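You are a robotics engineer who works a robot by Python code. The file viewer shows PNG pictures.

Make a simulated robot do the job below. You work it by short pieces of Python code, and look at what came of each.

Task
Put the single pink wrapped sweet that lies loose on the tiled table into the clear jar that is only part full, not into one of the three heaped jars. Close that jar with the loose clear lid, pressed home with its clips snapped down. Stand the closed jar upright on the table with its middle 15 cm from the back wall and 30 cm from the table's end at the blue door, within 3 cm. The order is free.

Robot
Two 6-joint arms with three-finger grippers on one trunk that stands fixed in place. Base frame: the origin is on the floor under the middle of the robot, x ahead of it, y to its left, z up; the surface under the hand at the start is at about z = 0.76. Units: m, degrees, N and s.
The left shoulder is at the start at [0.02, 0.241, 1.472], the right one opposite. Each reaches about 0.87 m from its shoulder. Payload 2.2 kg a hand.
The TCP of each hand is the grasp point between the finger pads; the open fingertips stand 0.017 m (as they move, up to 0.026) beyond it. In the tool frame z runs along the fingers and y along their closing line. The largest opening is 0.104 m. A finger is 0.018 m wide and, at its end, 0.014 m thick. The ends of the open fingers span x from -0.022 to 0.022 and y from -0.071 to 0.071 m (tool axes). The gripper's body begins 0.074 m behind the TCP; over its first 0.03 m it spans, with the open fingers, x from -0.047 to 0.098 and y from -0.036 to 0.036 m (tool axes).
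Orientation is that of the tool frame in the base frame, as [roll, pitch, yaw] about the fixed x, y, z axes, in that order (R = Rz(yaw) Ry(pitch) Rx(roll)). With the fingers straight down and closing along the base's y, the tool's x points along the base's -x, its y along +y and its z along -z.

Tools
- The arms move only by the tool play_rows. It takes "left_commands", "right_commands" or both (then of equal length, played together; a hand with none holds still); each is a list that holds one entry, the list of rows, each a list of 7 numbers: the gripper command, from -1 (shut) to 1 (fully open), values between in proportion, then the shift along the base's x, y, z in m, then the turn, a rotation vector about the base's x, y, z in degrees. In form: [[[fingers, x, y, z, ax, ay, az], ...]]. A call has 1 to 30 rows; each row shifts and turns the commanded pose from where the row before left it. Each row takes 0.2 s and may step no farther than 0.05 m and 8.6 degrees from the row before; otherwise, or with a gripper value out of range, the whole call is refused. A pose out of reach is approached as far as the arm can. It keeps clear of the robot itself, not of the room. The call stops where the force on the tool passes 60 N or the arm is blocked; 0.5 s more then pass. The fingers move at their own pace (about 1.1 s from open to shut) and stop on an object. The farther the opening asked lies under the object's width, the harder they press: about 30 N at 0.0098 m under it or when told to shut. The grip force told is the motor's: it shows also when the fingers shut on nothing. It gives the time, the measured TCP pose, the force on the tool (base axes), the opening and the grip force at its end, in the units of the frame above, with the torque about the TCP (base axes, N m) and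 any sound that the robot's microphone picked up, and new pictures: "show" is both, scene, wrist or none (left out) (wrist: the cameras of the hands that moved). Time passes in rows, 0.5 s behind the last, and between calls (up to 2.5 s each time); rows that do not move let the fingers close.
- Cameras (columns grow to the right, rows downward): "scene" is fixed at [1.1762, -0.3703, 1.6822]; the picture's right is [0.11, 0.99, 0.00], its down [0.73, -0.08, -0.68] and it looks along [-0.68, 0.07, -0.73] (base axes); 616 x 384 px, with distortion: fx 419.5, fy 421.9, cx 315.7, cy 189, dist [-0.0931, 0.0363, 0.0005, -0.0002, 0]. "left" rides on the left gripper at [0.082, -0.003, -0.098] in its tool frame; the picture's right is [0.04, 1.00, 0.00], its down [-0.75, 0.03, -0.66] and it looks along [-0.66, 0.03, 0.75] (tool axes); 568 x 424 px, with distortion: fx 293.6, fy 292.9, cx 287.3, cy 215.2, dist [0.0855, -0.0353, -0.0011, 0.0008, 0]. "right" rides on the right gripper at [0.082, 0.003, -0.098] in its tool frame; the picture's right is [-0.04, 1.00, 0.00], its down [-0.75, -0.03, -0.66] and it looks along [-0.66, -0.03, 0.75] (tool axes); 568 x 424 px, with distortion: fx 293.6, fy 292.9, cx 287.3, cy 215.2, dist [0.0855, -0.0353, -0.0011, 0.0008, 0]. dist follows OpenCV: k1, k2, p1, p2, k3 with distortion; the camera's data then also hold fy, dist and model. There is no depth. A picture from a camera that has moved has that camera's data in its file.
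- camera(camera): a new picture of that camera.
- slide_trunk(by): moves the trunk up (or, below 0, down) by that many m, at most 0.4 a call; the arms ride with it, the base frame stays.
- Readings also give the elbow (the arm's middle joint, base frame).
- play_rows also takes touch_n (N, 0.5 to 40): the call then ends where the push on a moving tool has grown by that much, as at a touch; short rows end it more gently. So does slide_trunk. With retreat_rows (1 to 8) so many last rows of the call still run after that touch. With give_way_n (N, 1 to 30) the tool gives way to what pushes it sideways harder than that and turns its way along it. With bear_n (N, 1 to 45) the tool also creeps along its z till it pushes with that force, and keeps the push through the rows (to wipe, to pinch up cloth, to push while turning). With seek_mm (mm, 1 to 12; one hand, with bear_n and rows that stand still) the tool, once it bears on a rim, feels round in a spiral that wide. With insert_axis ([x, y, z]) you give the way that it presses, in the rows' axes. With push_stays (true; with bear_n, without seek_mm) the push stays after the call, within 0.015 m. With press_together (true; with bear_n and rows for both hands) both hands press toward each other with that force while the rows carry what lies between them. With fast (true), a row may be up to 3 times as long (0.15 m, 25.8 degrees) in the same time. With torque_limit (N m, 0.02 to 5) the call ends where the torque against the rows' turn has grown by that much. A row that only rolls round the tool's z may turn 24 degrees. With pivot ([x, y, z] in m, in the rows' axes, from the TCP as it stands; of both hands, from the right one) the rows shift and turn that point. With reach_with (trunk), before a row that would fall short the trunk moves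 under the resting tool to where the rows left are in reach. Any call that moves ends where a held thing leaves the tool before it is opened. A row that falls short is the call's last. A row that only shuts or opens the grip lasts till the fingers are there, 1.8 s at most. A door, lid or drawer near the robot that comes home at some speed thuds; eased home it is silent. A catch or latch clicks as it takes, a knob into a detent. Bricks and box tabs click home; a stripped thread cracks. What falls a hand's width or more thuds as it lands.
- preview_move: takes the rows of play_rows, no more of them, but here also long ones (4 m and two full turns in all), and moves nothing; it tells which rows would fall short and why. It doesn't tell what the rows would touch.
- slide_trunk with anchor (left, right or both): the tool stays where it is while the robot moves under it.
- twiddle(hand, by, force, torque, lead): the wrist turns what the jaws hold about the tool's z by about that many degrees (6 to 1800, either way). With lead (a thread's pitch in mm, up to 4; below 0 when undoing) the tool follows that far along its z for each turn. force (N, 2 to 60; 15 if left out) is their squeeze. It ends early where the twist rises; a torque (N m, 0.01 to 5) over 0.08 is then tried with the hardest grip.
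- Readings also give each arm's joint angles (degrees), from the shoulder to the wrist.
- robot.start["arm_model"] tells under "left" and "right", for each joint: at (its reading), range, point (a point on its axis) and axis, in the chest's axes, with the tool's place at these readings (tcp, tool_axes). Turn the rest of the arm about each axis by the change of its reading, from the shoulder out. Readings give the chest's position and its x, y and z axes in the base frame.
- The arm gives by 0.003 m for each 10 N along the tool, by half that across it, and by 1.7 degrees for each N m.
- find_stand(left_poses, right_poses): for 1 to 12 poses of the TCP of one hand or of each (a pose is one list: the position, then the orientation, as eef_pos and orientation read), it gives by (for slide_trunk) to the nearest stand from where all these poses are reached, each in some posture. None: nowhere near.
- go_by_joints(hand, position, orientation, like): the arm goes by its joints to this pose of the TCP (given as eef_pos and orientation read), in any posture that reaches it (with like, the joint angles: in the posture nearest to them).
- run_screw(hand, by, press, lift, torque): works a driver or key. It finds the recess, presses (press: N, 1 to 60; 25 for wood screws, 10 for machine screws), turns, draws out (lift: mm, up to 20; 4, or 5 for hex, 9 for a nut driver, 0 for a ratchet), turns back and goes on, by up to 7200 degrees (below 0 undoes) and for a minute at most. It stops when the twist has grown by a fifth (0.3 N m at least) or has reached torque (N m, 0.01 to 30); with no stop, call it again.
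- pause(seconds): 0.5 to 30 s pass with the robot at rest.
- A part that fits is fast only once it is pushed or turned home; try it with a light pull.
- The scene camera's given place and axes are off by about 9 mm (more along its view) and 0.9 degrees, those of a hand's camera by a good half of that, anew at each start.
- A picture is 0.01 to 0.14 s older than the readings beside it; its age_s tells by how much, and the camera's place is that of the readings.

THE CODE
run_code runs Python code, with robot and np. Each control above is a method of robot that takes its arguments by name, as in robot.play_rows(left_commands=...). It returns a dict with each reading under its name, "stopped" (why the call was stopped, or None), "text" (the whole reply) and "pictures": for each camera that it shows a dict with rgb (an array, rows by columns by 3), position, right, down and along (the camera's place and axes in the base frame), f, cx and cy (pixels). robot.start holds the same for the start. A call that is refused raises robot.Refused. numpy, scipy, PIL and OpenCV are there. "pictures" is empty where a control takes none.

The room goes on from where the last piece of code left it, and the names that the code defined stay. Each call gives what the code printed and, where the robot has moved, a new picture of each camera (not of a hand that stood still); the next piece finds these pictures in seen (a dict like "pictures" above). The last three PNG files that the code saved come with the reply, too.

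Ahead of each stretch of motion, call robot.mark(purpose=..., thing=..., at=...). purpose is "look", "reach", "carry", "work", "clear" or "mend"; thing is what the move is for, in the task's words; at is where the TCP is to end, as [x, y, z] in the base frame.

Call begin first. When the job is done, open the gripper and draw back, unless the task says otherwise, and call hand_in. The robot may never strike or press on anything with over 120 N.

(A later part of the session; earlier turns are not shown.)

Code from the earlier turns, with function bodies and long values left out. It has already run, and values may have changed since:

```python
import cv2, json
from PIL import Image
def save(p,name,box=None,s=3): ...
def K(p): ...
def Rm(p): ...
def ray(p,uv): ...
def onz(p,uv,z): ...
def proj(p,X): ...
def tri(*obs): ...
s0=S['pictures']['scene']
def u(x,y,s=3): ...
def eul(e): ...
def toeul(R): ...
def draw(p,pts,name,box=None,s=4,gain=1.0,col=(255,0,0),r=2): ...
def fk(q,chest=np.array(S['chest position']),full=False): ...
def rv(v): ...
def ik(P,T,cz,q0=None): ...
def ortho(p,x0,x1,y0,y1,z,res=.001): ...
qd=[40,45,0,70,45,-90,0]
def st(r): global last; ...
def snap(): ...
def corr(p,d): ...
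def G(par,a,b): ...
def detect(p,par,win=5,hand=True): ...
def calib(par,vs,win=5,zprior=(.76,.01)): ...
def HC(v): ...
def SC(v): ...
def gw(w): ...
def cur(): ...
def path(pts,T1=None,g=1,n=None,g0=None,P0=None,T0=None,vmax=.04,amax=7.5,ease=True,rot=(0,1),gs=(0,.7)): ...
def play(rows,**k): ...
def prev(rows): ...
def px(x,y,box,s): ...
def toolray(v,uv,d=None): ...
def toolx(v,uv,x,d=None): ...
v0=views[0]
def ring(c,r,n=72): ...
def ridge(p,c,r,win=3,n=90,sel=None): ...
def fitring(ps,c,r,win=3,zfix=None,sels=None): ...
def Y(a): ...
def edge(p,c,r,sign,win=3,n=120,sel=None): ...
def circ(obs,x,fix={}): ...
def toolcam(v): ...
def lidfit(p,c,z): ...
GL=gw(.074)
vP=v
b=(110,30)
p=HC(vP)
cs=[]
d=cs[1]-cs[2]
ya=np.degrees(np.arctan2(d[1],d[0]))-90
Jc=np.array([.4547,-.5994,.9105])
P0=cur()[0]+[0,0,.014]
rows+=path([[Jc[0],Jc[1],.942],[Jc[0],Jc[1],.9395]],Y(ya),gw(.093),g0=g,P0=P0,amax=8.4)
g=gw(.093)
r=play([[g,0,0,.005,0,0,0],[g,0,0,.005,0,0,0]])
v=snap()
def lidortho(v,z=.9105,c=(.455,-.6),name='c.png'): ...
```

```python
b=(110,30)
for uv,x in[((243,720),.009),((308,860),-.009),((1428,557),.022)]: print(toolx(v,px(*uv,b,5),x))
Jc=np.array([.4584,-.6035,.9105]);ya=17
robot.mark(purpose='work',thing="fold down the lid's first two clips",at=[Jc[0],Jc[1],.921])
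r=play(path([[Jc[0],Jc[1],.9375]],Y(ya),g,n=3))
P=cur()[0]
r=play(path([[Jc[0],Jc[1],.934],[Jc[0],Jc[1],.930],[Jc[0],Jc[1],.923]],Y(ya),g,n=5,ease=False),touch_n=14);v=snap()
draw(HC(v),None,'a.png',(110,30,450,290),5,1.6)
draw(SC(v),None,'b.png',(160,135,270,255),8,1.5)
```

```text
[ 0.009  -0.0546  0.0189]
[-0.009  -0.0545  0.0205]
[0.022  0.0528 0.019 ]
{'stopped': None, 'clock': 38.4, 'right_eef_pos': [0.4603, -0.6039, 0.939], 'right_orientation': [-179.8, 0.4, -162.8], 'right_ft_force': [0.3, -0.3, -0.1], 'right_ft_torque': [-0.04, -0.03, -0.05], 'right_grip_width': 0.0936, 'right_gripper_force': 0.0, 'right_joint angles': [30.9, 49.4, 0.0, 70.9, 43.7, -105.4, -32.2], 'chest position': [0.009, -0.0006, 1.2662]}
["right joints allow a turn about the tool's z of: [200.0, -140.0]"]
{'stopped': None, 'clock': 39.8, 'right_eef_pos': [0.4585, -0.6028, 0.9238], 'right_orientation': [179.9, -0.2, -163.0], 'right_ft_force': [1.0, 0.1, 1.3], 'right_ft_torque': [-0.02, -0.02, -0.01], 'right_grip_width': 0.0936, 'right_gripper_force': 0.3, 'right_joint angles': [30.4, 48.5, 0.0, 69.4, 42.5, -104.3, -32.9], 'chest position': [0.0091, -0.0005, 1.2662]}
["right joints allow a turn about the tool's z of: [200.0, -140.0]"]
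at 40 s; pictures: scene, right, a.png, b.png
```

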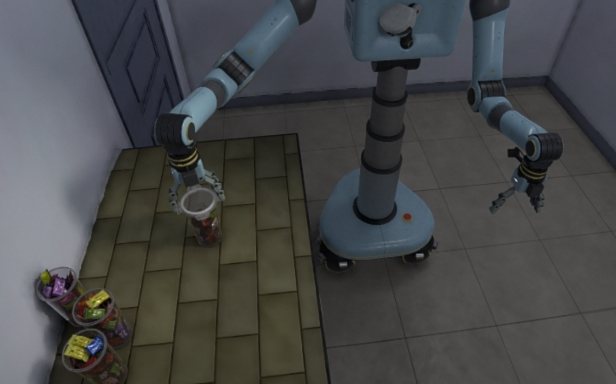

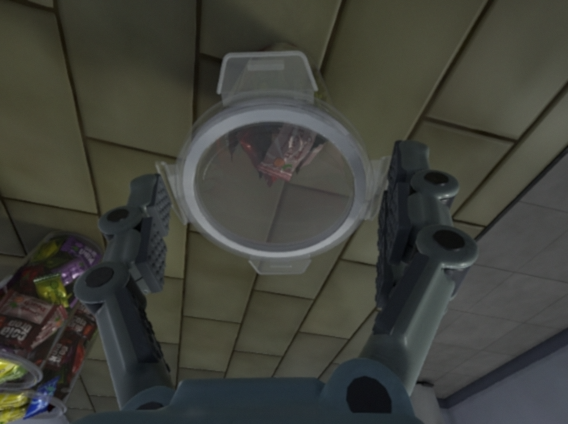

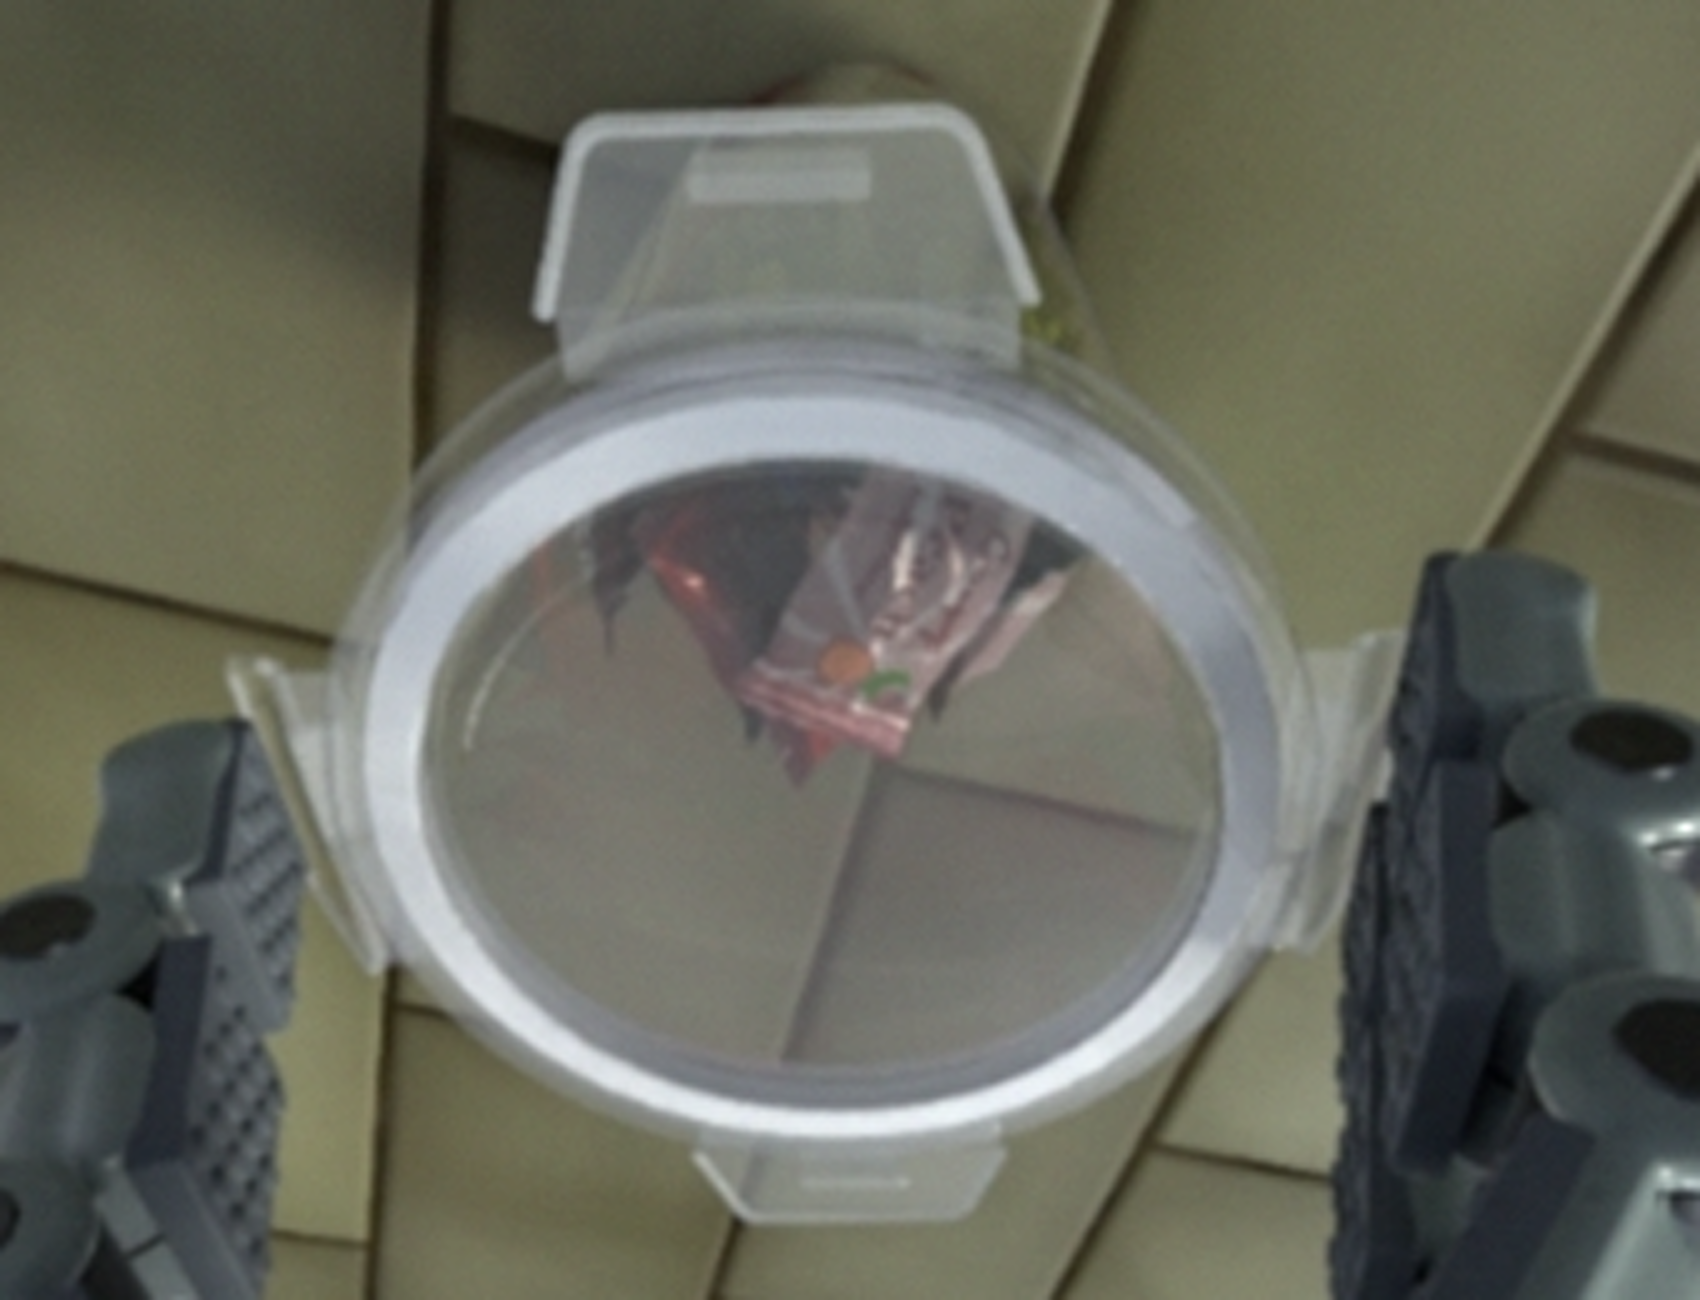

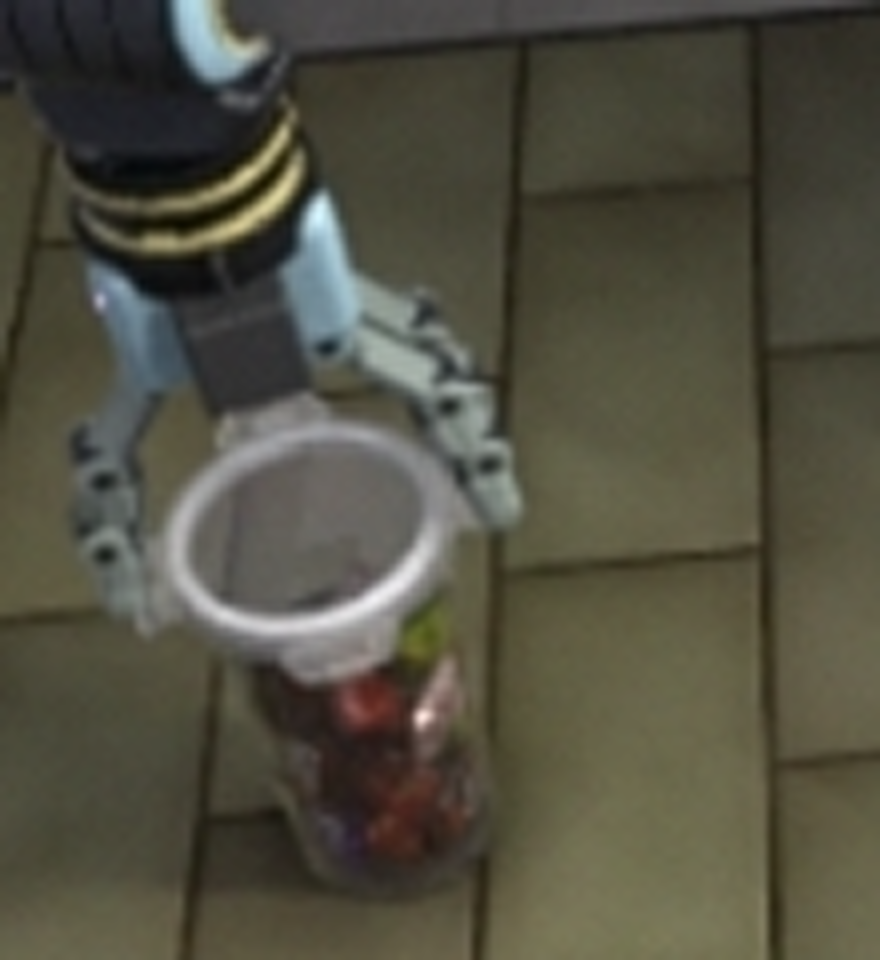

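```python
r=play([[gw(.090),0,0,-.002,0,0,0],[GL,0,0,0,0,0,0]]);v=snap();vC1=v
draw(HC(v),None,'a.png',(110,30,450,290),5,1.6)
draw(SC(v),None,'b.png',(160,135,270,255),8,1.5)
```

```text
{'stopped': None, 'clock': 40.6, 'right_eef_pos': [0.4583, -0.6031, 0.9213], 'right_orientation': [179.8, -0.2, -163.0], 'right_ft_force': [-0.4, 0.6, 4.1], 'right_ft_torque': [0.02, 0.08, 0.0], 'right_grip_width': 0.0905, 'right_gripper_force': 30.2, 'right_joint angles': [30.5, 48.3, 0.0, 69.0, 42.3, -104.1, -33.1], 'chest position': [0.0089, -0.0002, 1.2663]}
["right joints allow a turn about the tool's z of: [200.0, -140.0]", 'heard: click, click']
at 41 s; pictures: scene, a.png, b.png
```

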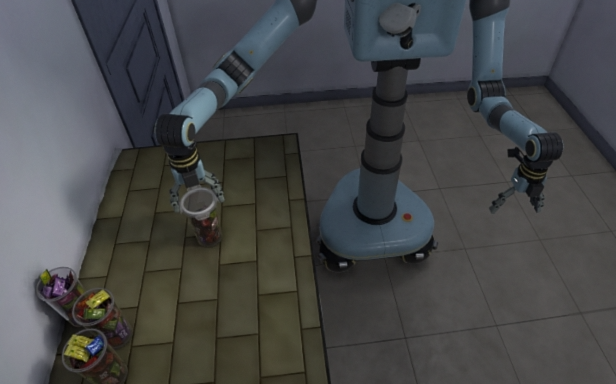

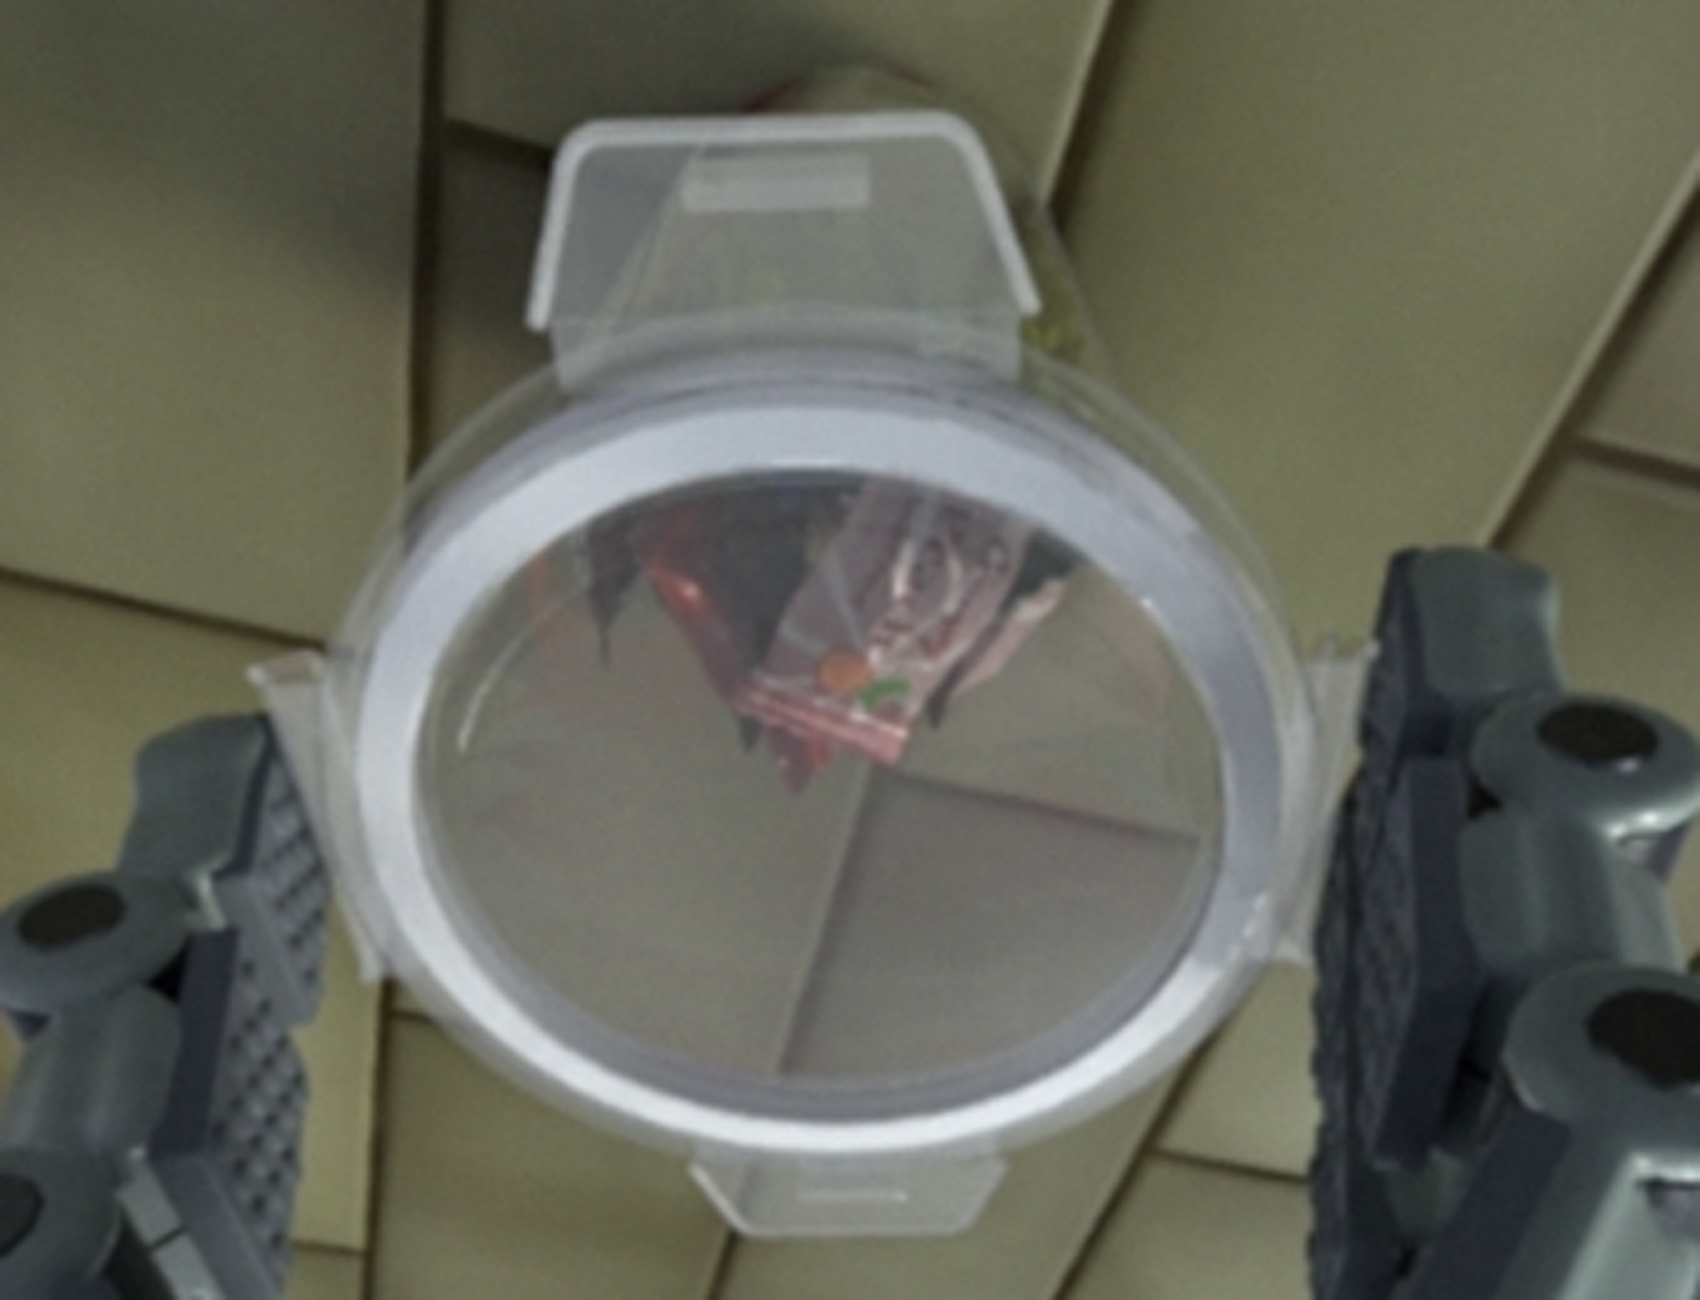

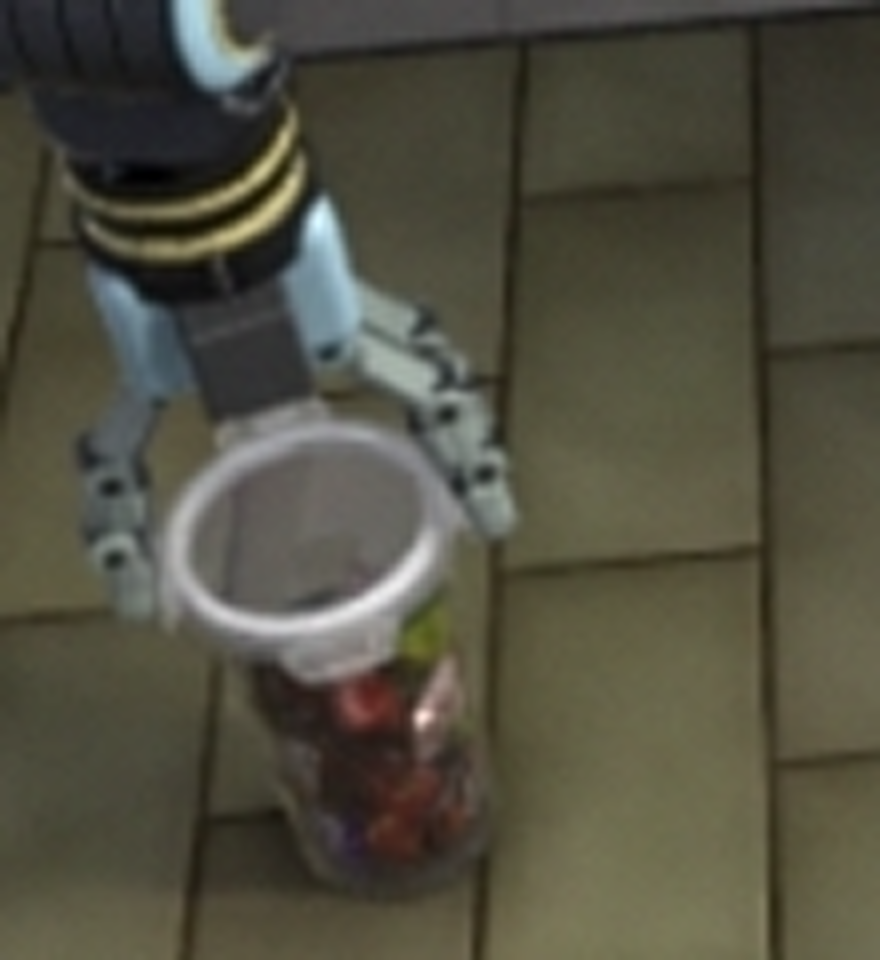

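```python
robot.mark(purpose='reach',thing="lid's other two clips",at=[Jc[0],Jc[1],.938])
g2=gw(.097);g=gw(.093)
rows=[[g2,0,0,0,0,0,0],[g2,0,0,.008,0,0,0],[g2,0,0,.012,0,0,0],[g2,0,0,.006,0,0,-4],[g2,0,0,0,0,0,-16],[g,0,0,0,0,0,-22],[g,0,0,0,0,0,-22],[g,0,0,0,0,0,-18],[g,0,0,-.005,0,0,-8]]
r=play(rows);v=snap()
draw(HC(v),None,'a.png',(110,30,450,290),5,1.6)
lidortho(v,c=Jc[:2])
```

```text
{'stopped': None, 'clock': 43.5, 'right_eef_pos': [0.4584, -0.6032, 0.9408], 'right_orientation': [179.8, -0.1, 106.6], 'right_ft_force': [0.5, 0.3, -0.6], 'right_ft_torque': [-0.06, 0.01, -0.03], 'right_grip_width': 0.0927, 'right_gripper_force': 0.1, 'right_joint angles': [31.1, 49.7, 0.0, 70.9, 44.1, -106.0, 58.4], 'chest position': [0.0091, -0.0005, 1.2662]}
["right joints allow a turn about the tool's z of: [110.0, -230.0]"]
at 44 s; pictures: scene, right, a.png, c.png
```

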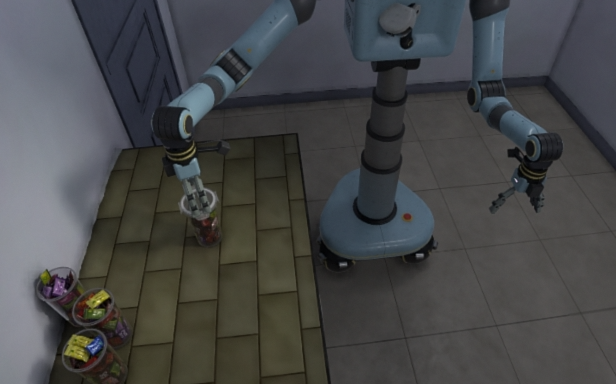

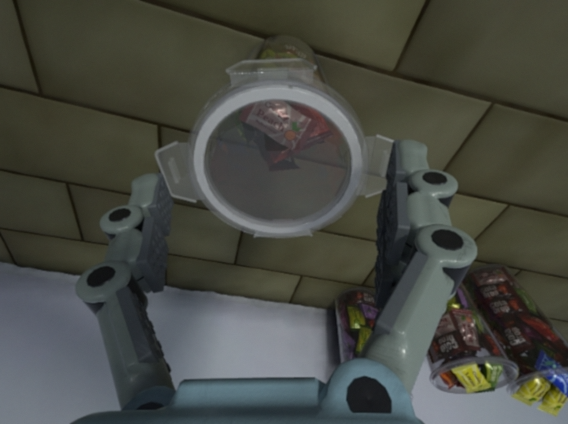

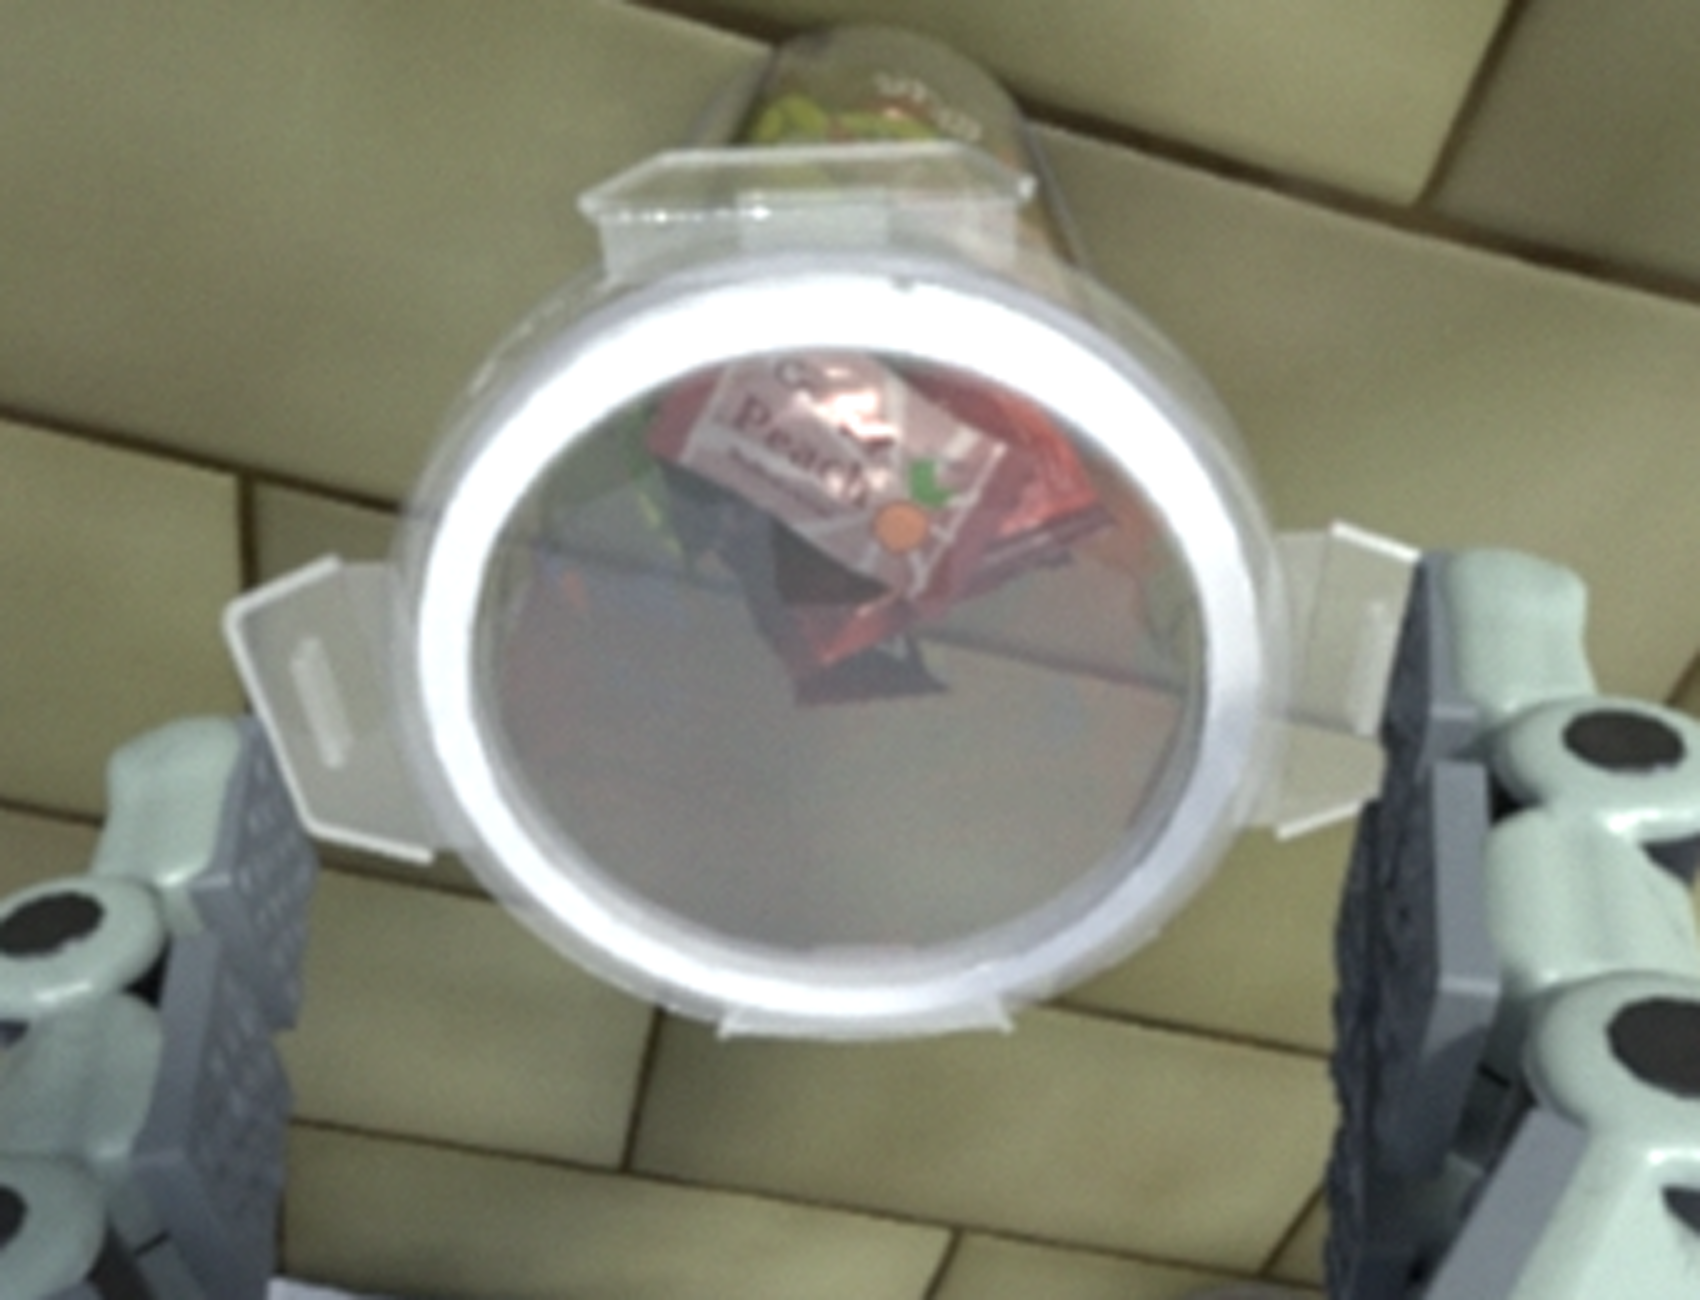

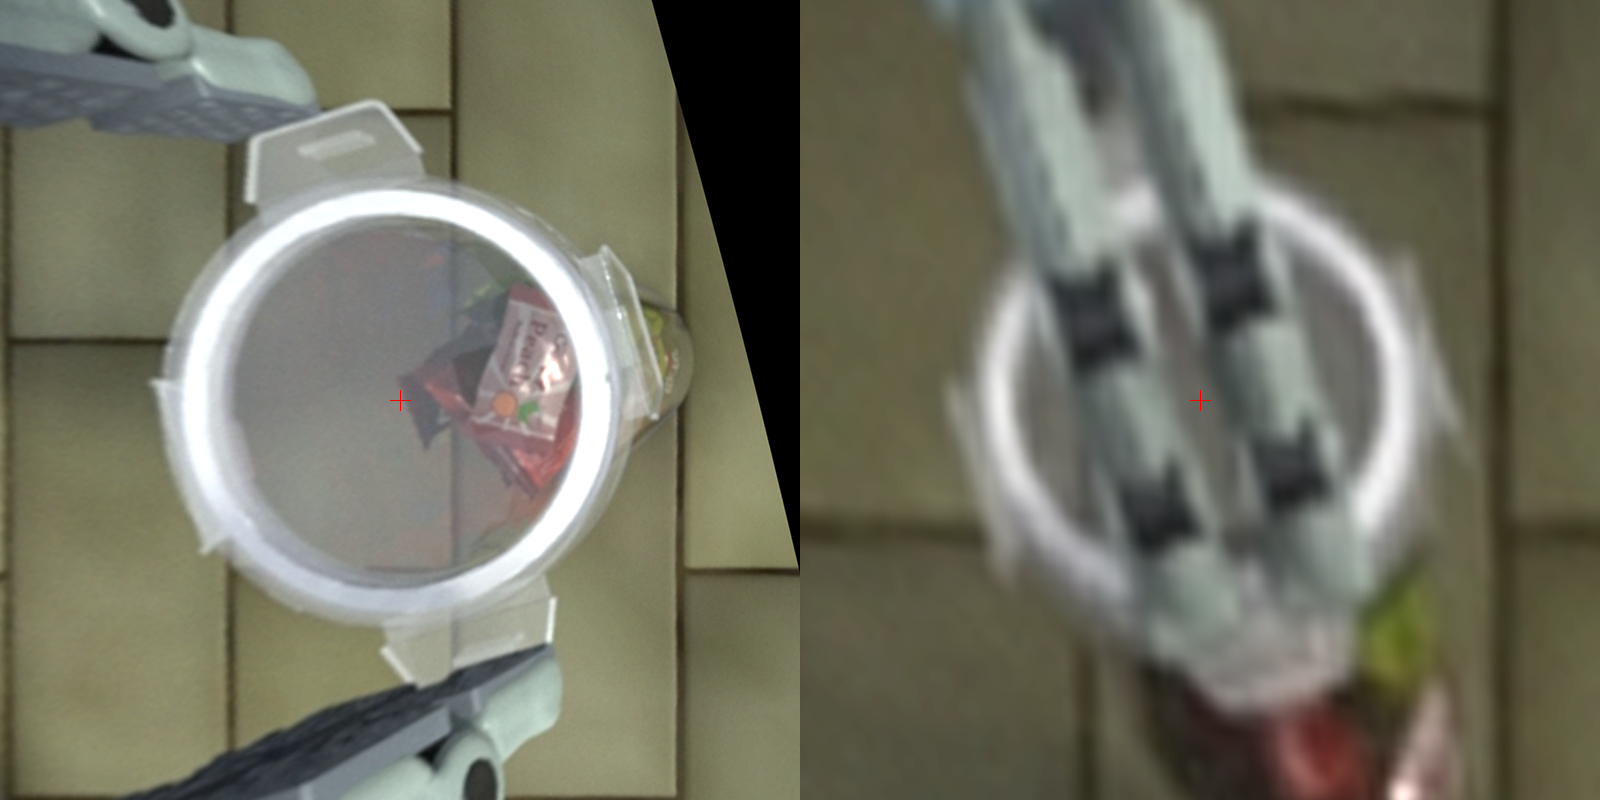

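```python
vW=v
robot.mark(purpose='work',thing="snap down the lid's other two clips",at=[Jc[0],Jc[1],.921])
r=play([[g,0,-.0001,-.0045,0,0,0]]*4,touch_n=14)
if not r['stopped']:
    r=play([[gw(.0895),0,0,-.0015,0,0,0],[GL,0,0,0,0,0,0]])
v=snap();vC2=v
draw(HC(v),None,'a.png',(110,30,450,290),5,1.6)
def grid(p,x0,x1,y0,y1,z=.7596,res=.0007):
    o=np.clip(ortho(p,x0,x1,y0,y1,z,res)*1.6,0,255).astype(np.uint8).copy()
    for x in np.arange(np.ceil(x0*20)/20,x1,.05):
        k=int(round((x-x0)/res));cv2.line(o,(0,k),(25,k),(255,0,0));cv2.putText(o,'%.2f'%x,(27,k+4),0,.45,(255,0,0))
    for y in np.arange(np.ceil(y0*20)/20,y1,.05):
        k=int(round((y-y0)/res));cv2.line(o,(k,0),(k,15),(255,0,0));cv2.putText(o,'%.2f'%y,(k-22,28),0,.45,(255,0,0))
    return o
Image.fromarray(np.hstack([grid(SC(v0),0,.65,-1.02,-.3),grid(HC(vW),0,.65,-1.02,-.6)])).save('b.png')
draw(s0,None,'c.png',(70,120,220,290),7,1.5)
```

```text
{'stopped': None, 'clock': 44.7, 'right_eef_pos': [0.4576, -0.6037, 0.9244], 'right_orientation': [179.7, -0.2, 106.8], 'right_ft_force': [-0.5, 0.8, 1.1], 'right_ft_torque': [0.02, -0.04, -0.02], 'right_grip_width': 0.0927, 'right_gripper_force': 1.1, 'right_joint angles': [30.2, 48.8, 0.0, 69.5, 43.4, -103.9, 57.4], 'chest position': [0.0092, -0.0004, 1.2662]}
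["right joints allow a turn about the tool's z of: [110.0, -230.0]"]
{'stopped': None, 'clock': 45.9, 'right_eef_pos': [0.4586, -0.6019, 0.923], 'right_orientation': [179.7, -0.2, 106.8], 'right_ft_force': [2.0, 0.2, 3.8], 'right_ft_torque': [0.03, -0.13, -0.01], 'right_grip_width': 0.0894, 'right_gripper_force': 29.7, 'right_joint angles': [30.0, 48.9, 0.0, 69.6, 43.5, -103.7, 57.5], 'chest position': [0.0091, -0.0003, 1.2663]}
["right joints allow a turn about the tool's z of: [110.0, -230.0]", 'heard: click, click']
at 46 s; pictures: scene, right, a.png, b.png, c.png
```

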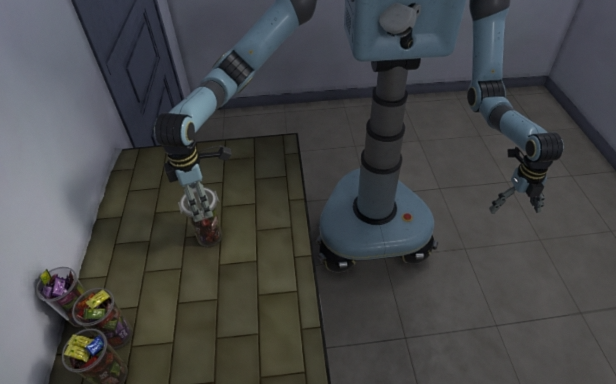

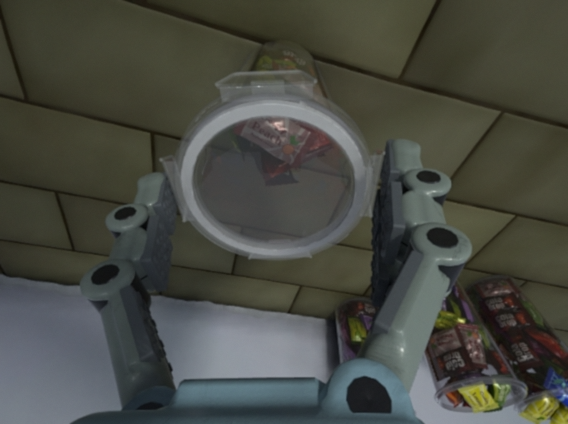

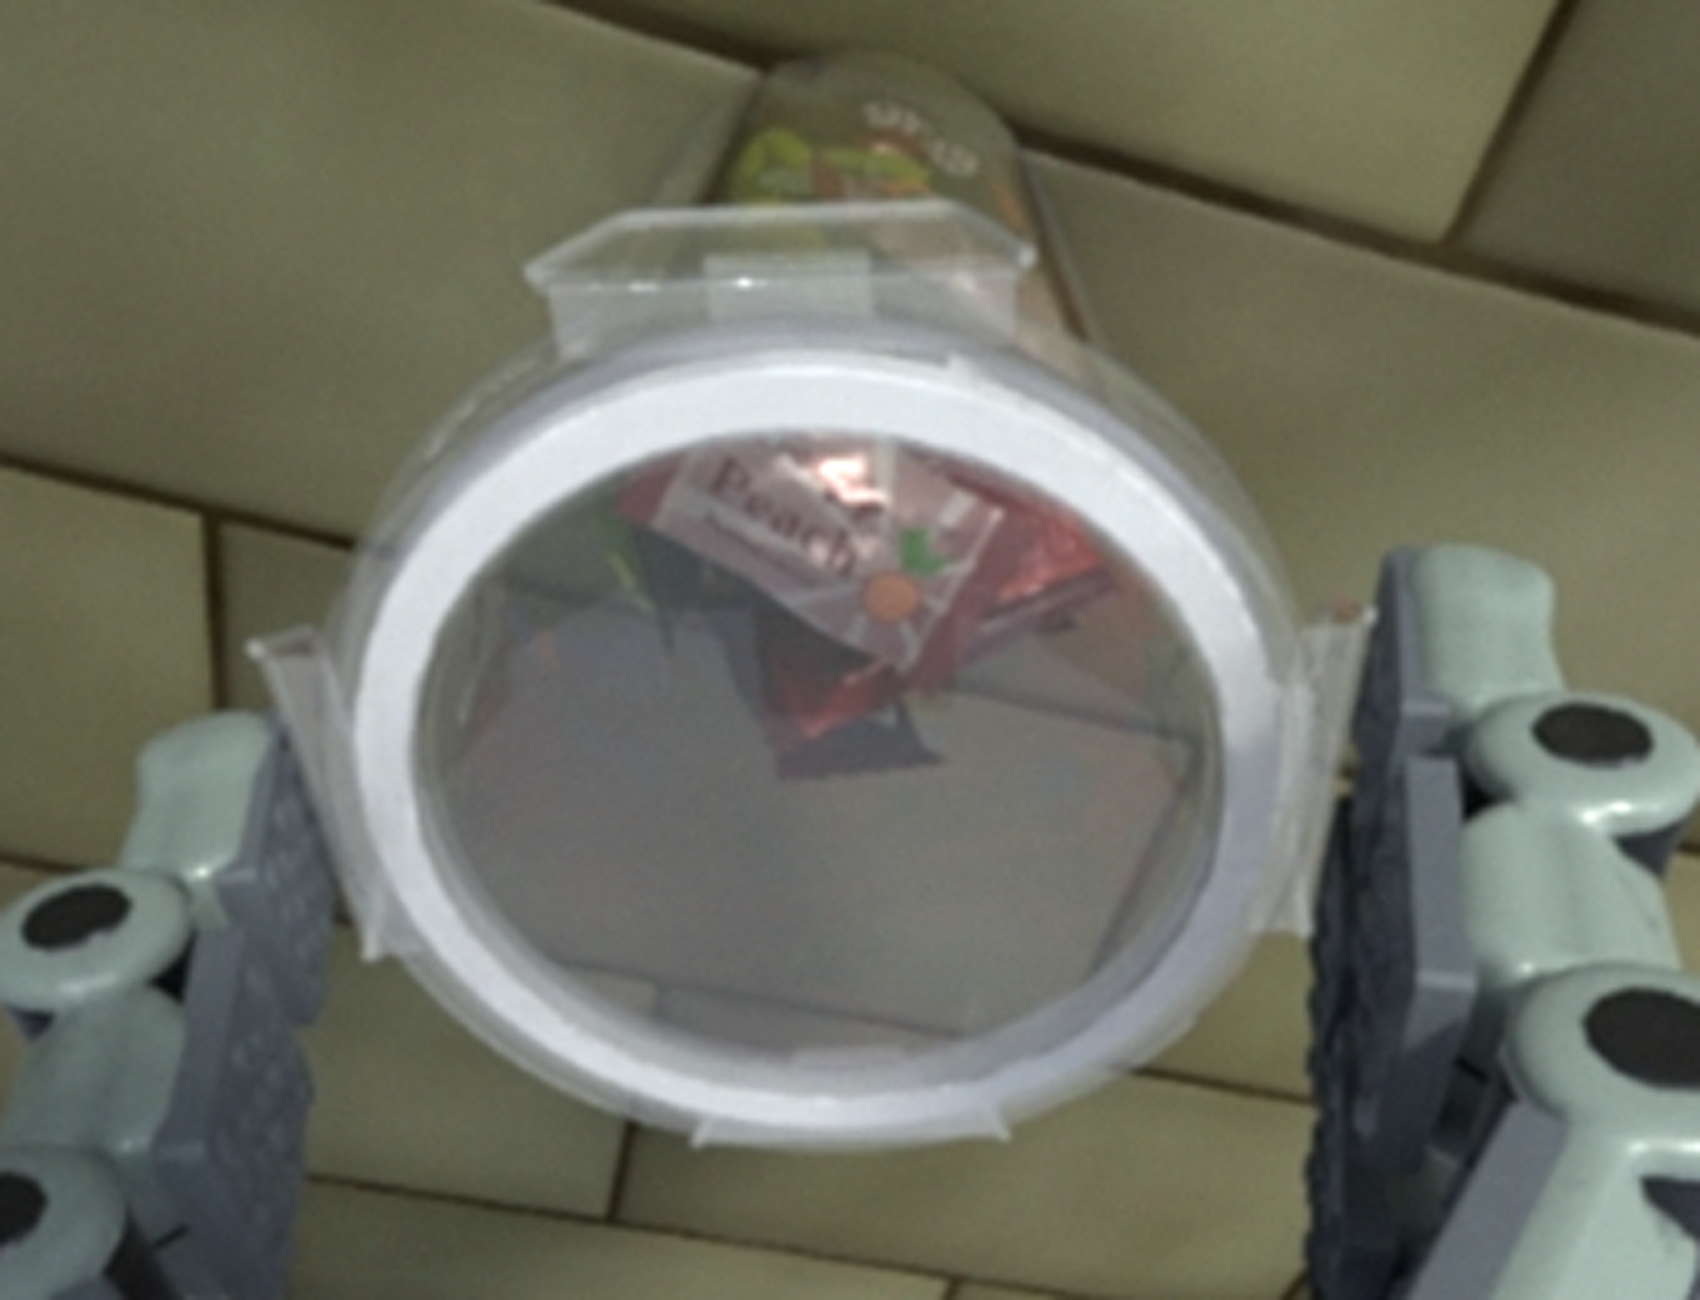

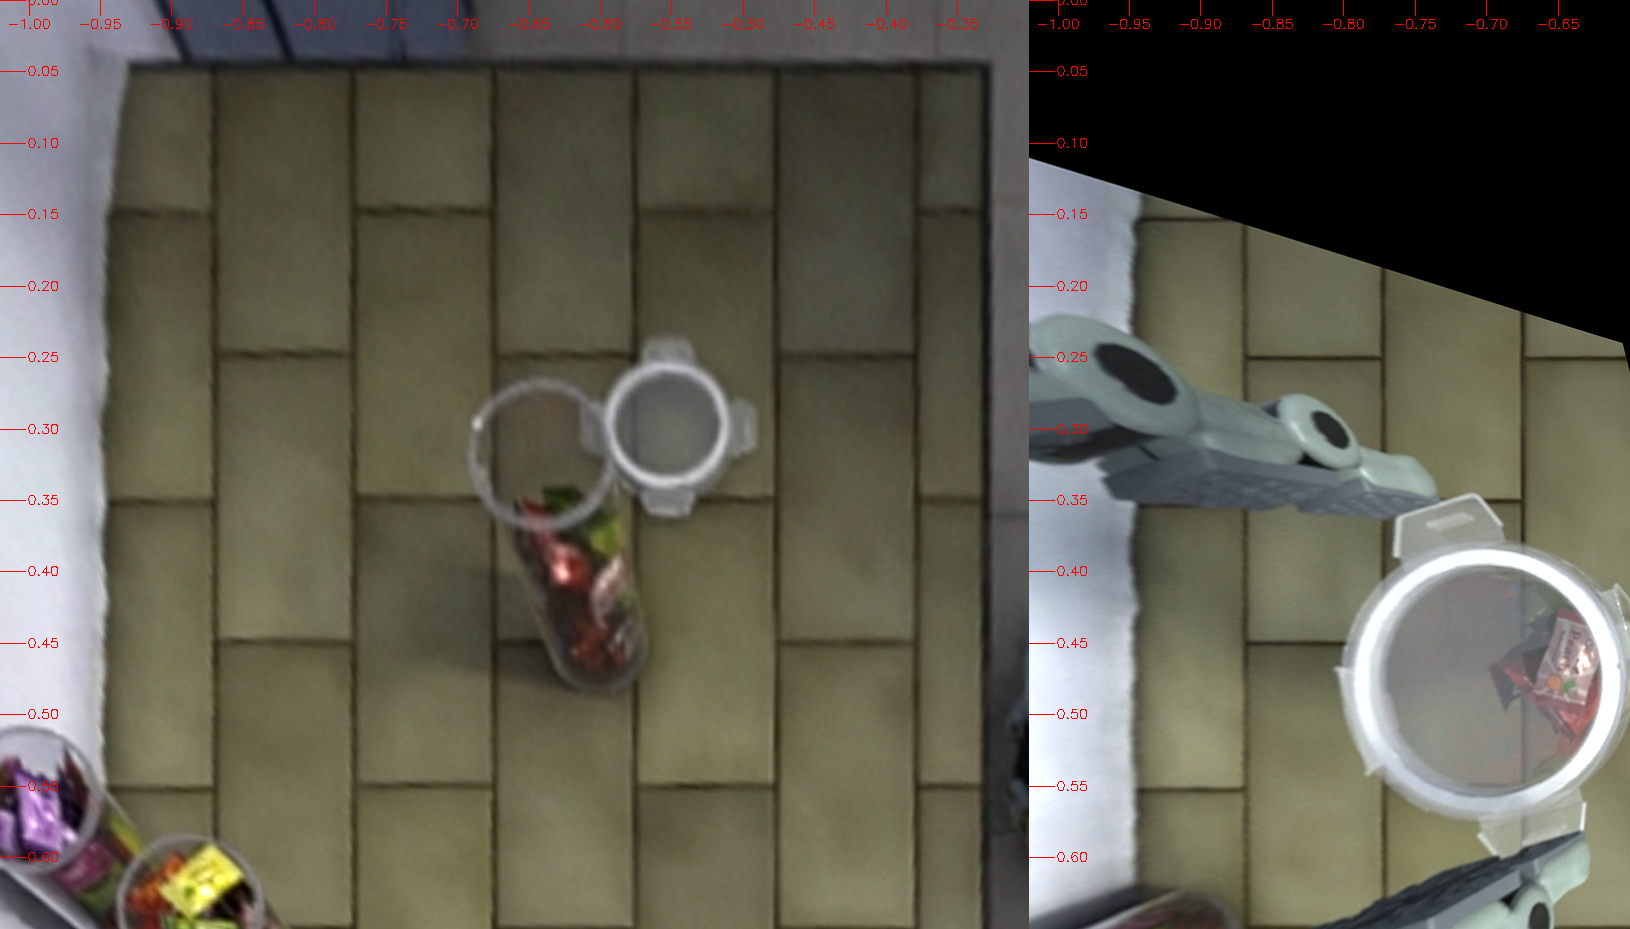

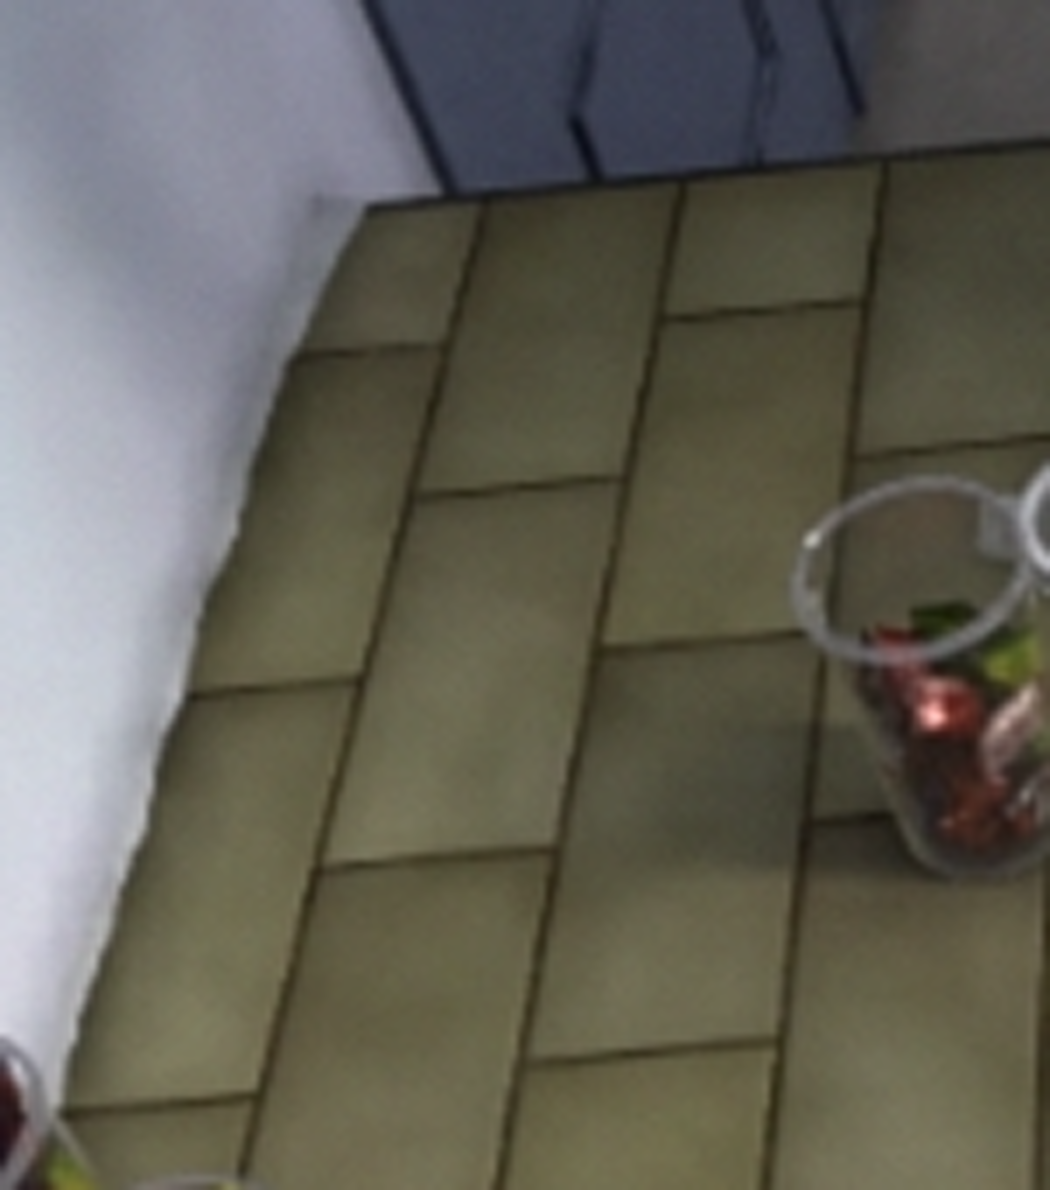

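```python
p=SC(v0)
print('strip corner',onz(p,px(313,201,(70,120),7),.76),onz(p,px(313,201,(70,120),7),.765))
print('door foot',onz(p,u(578,412),0),'skirting corner',onz(p,u(592,335),0), onz(p,u(580,305),.1))
for uv in[(170,852),(282,920),(255,1050)]:print('heaped rim',onz(p,u(*uv),.905))
draw(p,[[x,y,.76] for x in np.arange(.044,.9,.03) for y in(-.962,)]+[[x,-.962,0] for x in np.arange(-1.4,-.6,.05)],'a.png',(20,60,230,380),4,1.5)
draw(HC(vW),[[x,y,.76] for x in np.arange(.044,.9,.03) for y in(-.962,)],'b.png',(0,220,420,380),4,1.3)
tg=np.array([.344,-.81,.923])
for dz in(0,.05,.08,.1):
    print(dz,ik(tg-[.009,0,0],Y(-73),1.266-dz,qd)[:2]);prev(path([tg+[0,0,dz]],None,GL))
```

```text
strip corner [ 0.0372 -0.958   0.76  ] [ 0.0434 -0.9548  0.765 ]
door foot [-0.9382 -0.9473  0.    ] skirting corner [-1.2084 -0.9403  0.    ] [-1.1822 -0.9429  0.1   ]
heaped rim [ 0.658  -0.9024  0.905 ]
heaped rim [ 0.7224 -0.8045  0.905 ]
heaped rim [ 0.8155 -0.8009  0.905 ]
0 (array([ 52.9,  59.8,   0. ,  15.4,  31.5, -85.4,  16.3]), 0.0)
right hand would fall short: row 8 (row 8: the arm is stretched; short by 0.003 m and 0.0 degrees; the last pose is in reach with the trunk moved by -0.05 m; with reach_with the robot looks for a place from which the rows are in reach)
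0.05 (array([ 46.5,  63.4,   0. ,  29.1,  38.1, -94.8,  21.4]), 0.0)
every row is in reach
0.08 (array([ 47.9,  64.7,   0. ,  32.1,  37.8, -98.8,  22.2]), 0.0)
every row is in reach
0.1 (array([  50. ,   65.3,    0. ,   33.3,   36.6, -101.3,   22.3]), 0.0)
every row is in reach
at 46 s; pictures: scene, a.png, b.png
```

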